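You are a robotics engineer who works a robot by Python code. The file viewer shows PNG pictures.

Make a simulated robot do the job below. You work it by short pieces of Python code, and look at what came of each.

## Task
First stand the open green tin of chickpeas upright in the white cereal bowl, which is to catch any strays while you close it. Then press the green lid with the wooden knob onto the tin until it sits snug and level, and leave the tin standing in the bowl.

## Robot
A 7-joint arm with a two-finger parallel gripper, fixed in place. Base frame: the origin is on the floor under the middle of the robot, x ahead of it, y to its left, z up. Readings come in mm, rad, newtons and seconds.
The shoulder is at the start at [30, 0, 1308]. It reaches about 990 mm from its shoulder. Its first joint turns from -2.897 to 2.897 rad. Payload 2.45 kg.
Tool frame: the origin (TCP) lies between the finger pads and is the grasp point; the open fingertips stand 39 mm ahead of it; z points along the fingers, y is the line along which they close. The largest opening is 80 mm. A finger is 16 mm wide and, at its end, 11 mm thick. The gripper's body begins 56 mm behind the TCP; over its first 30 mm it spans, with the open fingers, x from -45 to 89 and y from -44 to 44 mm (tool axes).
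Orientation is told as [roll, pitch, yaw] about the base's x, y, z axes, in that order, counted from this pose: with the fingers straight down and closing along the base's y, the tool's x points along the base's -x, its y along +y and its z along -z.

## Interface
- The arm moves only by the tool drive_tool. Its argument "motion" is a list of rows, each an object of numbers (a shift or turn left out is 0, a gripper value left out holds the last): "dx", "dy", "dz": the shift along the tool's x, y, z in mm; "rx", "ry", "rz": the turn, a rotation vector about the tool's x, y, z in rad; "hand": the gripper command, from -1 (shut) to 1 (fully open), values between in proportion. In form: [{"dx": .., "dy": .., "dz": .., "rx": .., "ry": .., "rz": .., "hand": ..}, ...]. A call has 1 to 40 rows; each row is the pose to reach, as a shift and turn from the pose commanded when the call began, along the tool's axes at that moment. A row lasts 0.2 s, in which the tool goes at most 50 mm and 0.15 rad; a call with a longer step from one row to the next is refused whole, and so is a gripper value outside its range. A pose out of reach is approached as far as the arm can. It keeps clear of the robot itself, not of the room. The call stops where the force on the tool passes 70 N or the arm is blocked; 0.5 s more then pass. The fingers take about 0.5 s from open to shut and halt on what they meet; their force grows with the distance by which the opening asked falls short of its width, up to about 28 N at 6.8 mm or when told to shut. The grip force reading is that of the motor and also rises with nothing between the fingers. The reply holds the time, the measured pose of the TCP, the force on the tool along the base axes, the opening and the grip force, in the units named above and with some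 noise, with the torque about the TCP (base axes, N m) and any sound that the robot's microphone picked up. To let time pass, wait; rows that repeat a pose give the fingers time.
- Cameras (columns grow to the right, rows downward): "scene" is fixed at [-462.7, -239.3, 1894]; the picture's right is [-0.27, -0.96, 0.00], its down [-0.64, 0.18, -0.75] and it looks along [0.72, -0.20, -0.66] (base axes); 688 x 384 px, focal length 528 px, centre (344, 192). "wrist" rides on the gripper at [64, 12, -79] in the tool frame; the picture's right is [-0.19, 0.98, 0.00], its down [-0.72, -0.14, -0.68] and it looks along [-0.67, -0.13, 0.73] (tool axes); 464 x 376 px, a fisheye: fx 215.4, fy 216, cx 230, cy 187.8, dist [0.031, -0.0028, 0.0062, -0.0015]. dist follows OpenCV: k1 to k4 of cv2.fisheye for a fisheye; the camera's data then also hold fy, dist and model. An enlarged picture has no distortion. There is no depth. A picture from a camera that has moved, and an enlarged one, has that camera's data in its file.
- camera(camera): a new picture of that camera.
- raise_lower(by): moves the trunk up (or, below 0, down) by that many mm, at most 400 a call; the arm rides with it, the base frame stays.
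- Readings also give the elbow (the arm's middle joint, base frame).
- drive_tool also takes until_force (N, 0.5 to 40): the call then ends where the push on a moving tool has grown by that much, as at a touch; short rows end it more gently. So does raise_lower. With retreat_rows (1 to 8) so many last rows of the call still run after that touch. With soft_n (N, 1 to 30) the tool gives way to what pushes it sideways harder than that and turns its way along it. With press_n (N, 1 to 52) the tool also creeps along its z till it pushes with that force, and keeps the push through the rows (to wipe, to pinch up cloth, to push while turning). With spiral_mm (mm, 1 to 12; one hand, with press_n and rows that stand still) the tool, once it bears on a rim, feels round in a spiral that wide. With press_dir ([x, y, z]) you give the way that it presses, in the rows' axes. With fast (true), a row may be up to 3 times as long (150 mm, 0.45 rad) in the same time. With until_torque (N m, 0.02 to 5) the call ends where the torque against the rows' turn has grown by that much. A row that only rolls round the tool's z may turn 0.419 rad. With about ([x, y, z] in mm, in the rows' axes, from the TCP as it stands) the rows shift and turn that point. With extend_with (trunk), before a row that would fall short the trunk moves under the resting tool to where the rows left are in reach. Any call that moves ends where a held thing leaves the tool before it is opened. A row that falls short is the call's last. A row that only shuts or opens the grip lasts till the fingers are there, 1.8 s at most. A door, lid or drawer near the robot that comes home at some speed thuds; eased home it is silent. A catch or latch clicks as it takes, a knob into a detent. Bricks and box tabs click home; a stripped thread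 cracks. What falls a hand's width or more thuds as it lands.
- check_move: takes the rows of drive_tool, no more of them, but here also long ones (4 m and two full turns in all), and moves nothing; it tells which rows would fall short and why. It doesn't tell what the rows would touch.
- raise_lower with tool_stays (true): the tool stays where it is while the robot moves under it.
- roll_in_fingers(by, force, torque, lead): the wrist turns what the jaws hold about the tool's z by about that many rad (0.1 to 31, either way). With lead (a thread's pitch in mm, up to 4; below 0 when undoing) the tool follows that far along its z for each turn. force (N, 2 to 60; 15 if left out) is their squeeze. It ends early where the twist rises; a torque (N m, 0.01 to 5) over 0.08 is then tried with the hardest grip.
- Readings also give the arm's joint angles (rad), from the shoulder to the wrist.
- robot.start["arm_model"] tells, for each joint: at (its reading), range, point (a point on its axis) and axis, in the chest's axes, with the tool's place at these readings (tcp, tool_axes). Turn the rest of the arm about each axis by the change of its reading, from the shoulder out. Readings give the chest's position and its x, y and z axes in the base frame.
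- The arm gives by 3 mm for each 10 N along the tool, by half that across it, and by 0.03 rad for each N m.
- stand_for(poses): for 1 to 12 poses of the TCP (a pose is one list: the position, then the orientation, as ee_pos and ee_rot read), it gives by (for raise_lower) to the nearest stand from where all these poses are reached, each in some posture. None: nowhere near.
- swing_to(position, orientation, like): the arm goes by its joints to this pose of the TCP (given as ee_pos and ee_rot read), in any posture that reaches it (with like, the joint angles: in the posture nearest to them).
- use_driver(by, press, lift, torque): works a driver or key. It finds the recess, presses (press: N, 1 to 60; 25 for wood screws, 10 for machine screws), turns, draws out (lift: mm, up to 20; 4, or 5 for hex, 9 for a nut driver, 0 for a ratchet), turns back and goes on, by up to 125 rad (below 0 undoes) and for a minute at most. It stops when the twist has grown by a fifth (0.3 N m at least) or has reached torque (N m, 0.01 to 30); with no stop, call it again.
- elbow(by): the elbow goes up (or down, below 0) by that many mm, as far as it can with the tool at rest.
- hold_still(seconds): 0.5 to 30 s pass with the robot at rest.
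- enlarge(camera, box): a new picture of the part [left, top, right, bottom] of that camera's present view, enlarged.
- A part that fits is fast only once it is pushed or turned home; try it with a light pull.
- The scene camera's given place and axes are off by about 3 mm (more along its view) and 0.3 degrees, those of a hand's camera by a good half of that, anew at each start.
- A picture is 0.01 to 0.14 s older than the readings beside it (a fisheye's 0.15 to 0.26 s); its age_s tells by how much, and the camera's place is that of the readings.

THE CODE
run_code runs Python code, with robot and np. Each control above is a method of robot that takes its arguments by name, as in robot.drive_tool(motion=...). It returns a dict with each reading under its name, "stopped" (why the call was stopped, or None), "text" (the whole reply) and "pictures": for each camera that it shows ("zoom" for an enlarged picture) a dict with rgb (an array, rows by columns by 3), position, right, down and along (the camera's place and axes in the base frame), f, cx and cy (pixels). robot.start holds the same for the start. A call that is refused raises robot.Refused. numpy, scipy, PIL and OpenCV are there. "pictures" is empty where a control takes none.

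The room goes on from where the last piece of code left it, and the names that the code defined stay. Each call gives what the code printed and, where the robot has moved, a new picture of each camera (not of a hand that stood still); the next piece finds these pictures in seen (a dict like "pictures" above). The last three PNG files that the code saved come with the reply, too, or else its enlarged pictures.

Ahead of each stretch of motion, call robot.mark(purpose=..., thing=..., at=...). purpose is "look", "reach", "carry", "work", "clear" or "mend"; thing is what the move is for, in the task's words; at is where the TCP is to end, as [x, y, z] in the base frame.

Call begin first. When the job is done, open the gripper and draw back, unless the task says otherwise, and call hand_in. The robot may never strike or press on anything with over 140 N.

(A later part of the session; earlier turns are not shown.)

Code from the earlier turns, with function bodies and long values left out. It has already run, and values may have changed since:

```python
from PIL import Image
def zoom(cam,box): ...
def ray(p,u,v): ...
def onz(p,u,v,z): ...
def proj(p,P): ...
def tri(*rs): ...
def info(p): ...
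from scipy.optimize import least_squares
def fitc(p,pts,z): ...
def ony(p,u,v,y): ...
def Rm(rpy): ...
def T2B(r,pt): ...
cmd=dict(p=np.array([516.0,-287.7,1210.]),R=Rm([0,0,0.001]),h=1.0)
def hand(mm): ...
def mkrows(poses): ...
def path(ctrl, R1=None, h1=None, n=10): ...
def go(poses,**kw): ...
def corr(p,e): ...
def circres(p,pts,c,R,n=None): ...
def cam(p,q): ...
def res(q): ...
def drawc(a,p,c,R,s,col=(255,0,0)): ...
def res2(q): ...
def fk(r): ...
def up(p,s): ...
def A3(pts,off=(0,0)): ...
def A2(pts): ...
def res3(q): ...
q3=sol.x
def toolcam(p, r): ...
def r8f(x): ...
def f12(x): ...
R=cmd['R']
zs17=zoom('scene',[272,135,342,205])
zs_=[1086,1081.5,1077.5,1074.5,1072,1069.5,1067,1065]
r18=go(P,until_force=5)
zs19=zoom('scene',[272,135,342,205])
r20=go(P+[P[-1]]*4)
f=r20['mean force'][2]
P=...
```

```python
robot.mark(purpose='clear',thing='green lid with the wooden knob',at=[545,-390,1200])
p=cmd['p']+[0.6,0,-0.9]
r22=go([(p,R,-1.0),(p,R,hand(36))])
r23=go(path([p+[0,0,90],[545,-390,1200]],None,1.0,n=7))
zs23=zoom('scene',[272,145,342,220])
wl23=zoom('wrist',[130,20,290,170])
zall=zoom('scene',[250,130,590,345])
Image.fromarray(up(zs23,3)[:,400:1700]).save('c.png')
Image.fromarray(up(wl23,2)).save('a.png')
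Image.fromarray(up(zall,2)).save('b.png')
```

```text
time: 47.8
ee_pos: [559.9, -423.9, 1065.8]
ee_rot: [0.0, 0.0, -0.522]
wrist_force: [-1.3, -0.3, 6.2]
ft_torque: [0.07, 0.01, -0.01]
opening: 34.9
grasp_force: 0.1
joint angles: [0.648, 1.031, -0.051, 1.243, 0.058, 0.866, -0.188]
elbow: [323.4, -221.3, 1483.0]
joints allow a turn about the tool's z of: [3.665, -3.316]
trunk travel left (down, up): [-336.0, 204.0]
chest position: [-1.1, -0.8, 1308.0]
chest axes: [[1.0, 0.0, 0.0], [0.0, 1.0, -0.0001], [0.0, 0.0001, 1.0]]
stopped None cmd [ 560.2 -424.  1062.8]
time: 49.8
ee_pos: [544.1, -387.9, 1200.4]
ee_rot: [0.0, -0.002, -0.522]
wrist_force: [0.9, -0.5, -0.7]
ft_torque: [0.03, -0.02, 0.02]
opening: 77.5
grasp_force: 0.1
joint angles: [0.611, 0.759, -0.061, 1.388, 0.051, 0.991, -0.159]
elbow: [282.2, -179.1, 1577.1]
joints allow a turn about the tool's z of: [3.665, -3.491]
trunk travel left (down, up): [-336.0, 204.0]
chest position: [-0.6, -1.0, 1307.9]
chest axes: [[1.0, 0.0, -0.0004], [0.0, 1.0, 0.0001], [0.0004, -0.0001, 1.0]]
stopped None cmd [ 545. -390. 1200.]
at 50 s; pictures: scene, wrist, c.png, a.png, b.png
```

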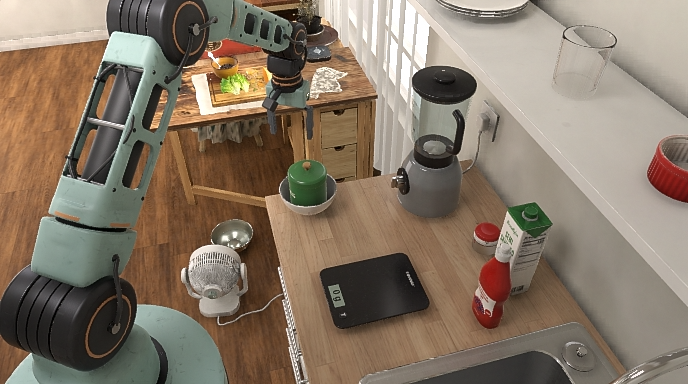

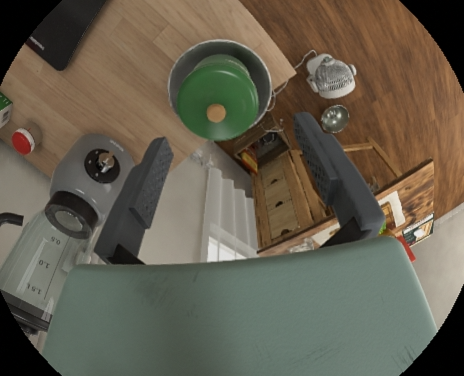

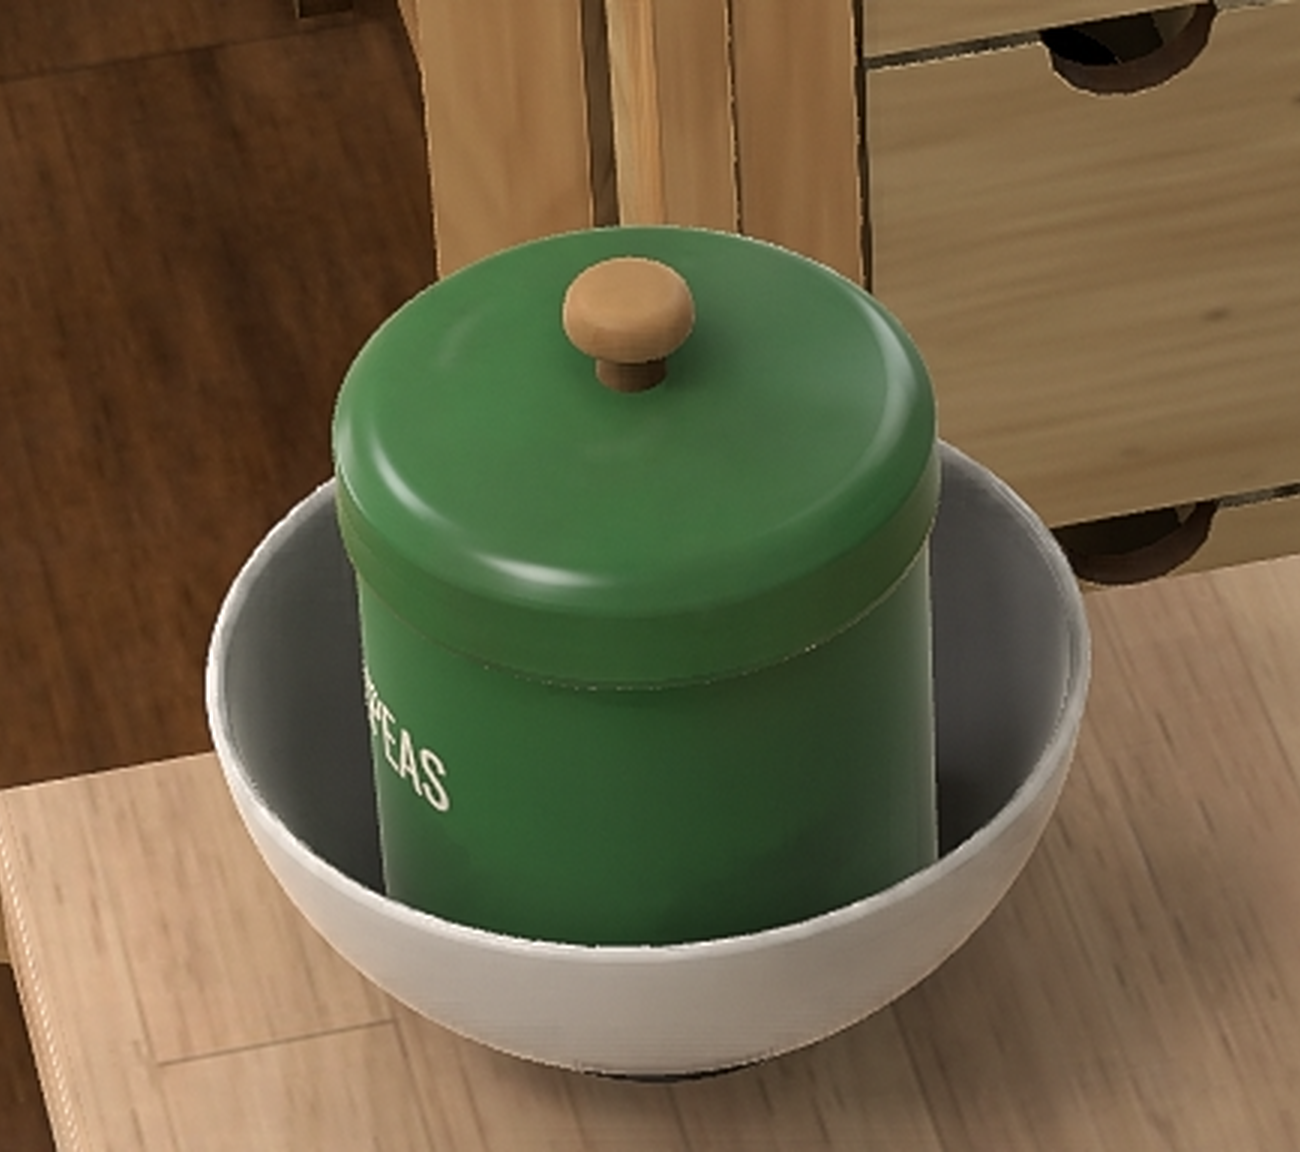

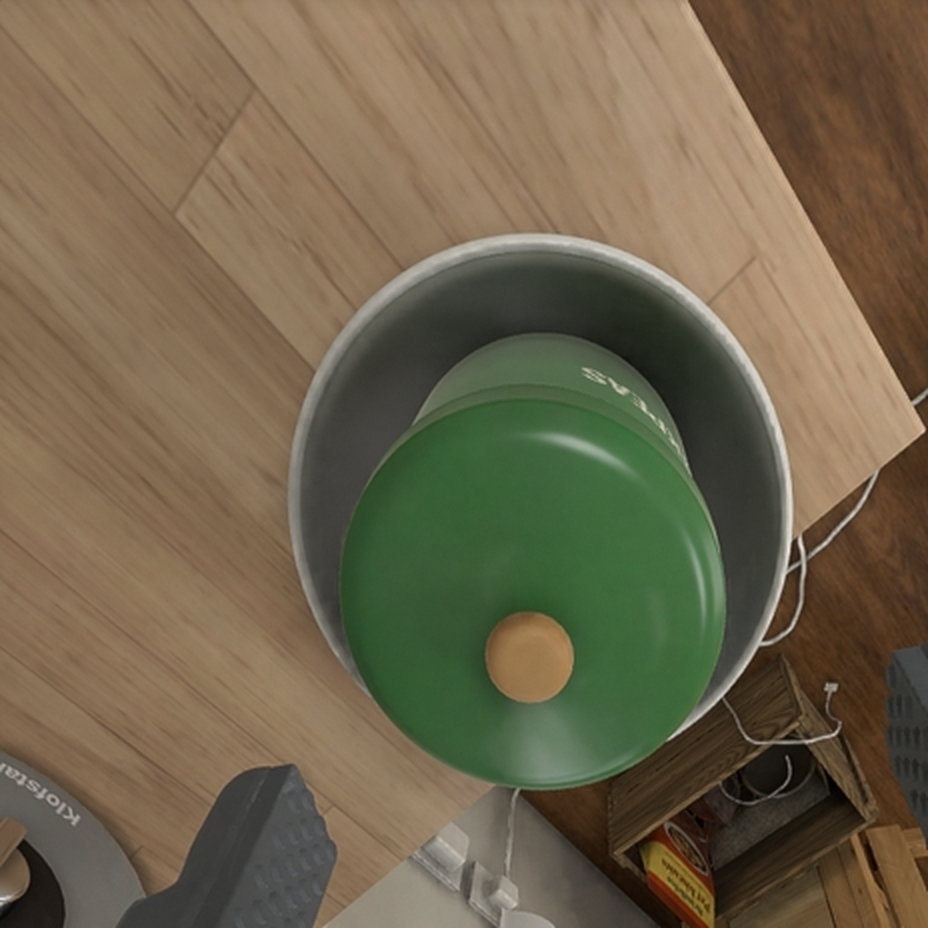

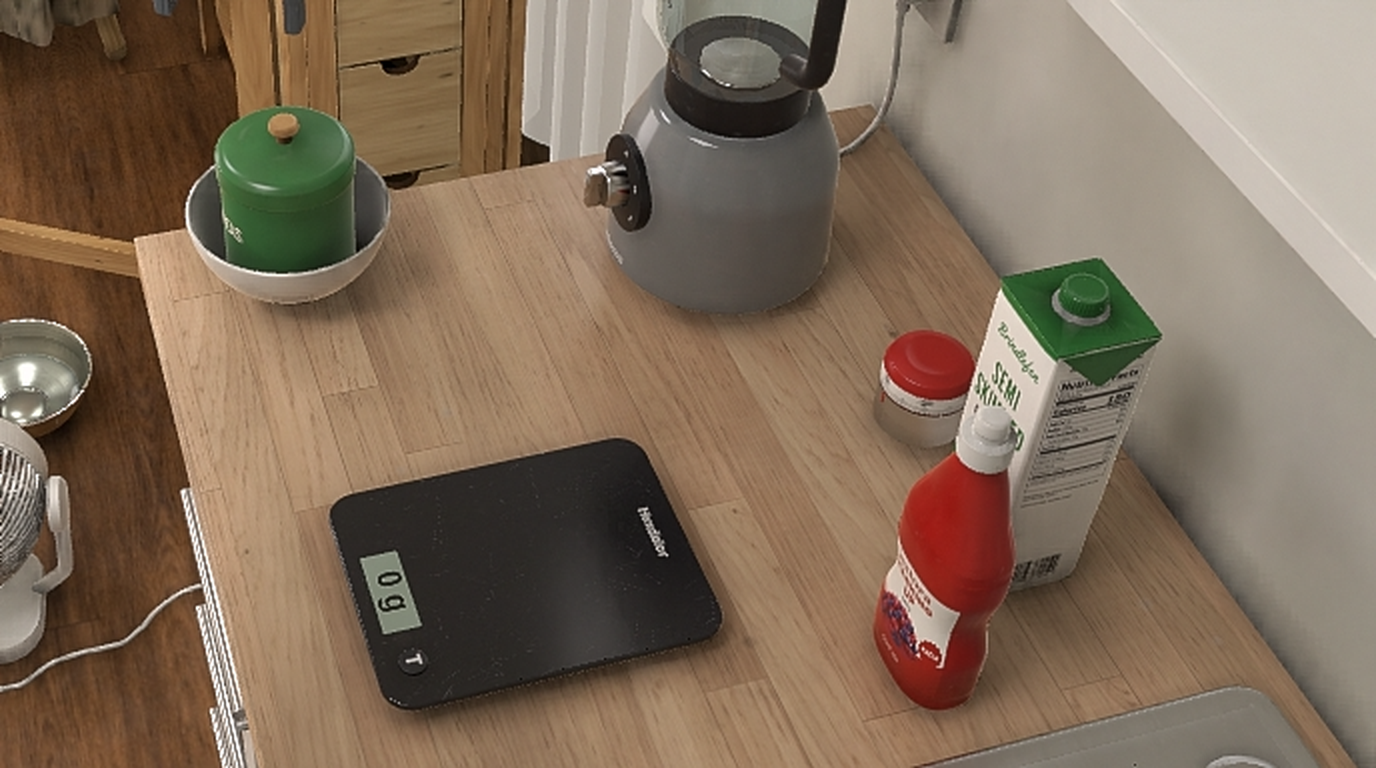

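```python
lb=A3([(350,555),(400,617),(490,668),(620,689),(750,673),(850,626),(915,560)],(400,0))
lw=A2([(340,590),(352,525),(390,455),(450,411),(530,397),(610,415),(680,475),(726,595),(715,665),(675,735),(610,778),(535,790),(460,773),(395,730),(355,665)])
def ff(x):
    cs=cam(zs23,q3);cw=corr(cam(wl23,q3),x[:6]);L=x[6:9];n=np.array([x[9],x[10],1]);n/=np.linalg.norm(n)
    return np.r_[x[:3]/1.1,x[3:6]/0.0025,circres(cs,lb,L,50.12,n)/0.0004,circres(cw,lw,L+n*x[11],50.12,n)/0.003,
     (proj(cs,L+n*38)[0]-A3([(629,310)],(400,0))[0])/cs['f']/0.0004,(proj(cw,L+n*38)[0]-A2([(530,657)])[0])/cw['f']/0.003]
s=least_squares(ff,np.r_[np.zeros(6),560,-423,1015,0,0,14],x_scale='jac');print(s.x[6:],np.abs(s.fun).max())
print(onz(cam(zs19,q3),*A3([(630,903)],(400,0))[0],1015),onz(cam(zs23,q3),*A3([(629,689)],(400,0))[0],1015))
```

```text
[ 560.392 -423.835 1015.507   -0.021    0.015   13.762] 0.9848675350792299
[ 511.196 -410.858 1015.   ] [ 511.265 -410.708 1015.   ]
at 50 s; pictures: none, as the robot has not moved
```

Request:
hand_in()

```text
Handed in.
```

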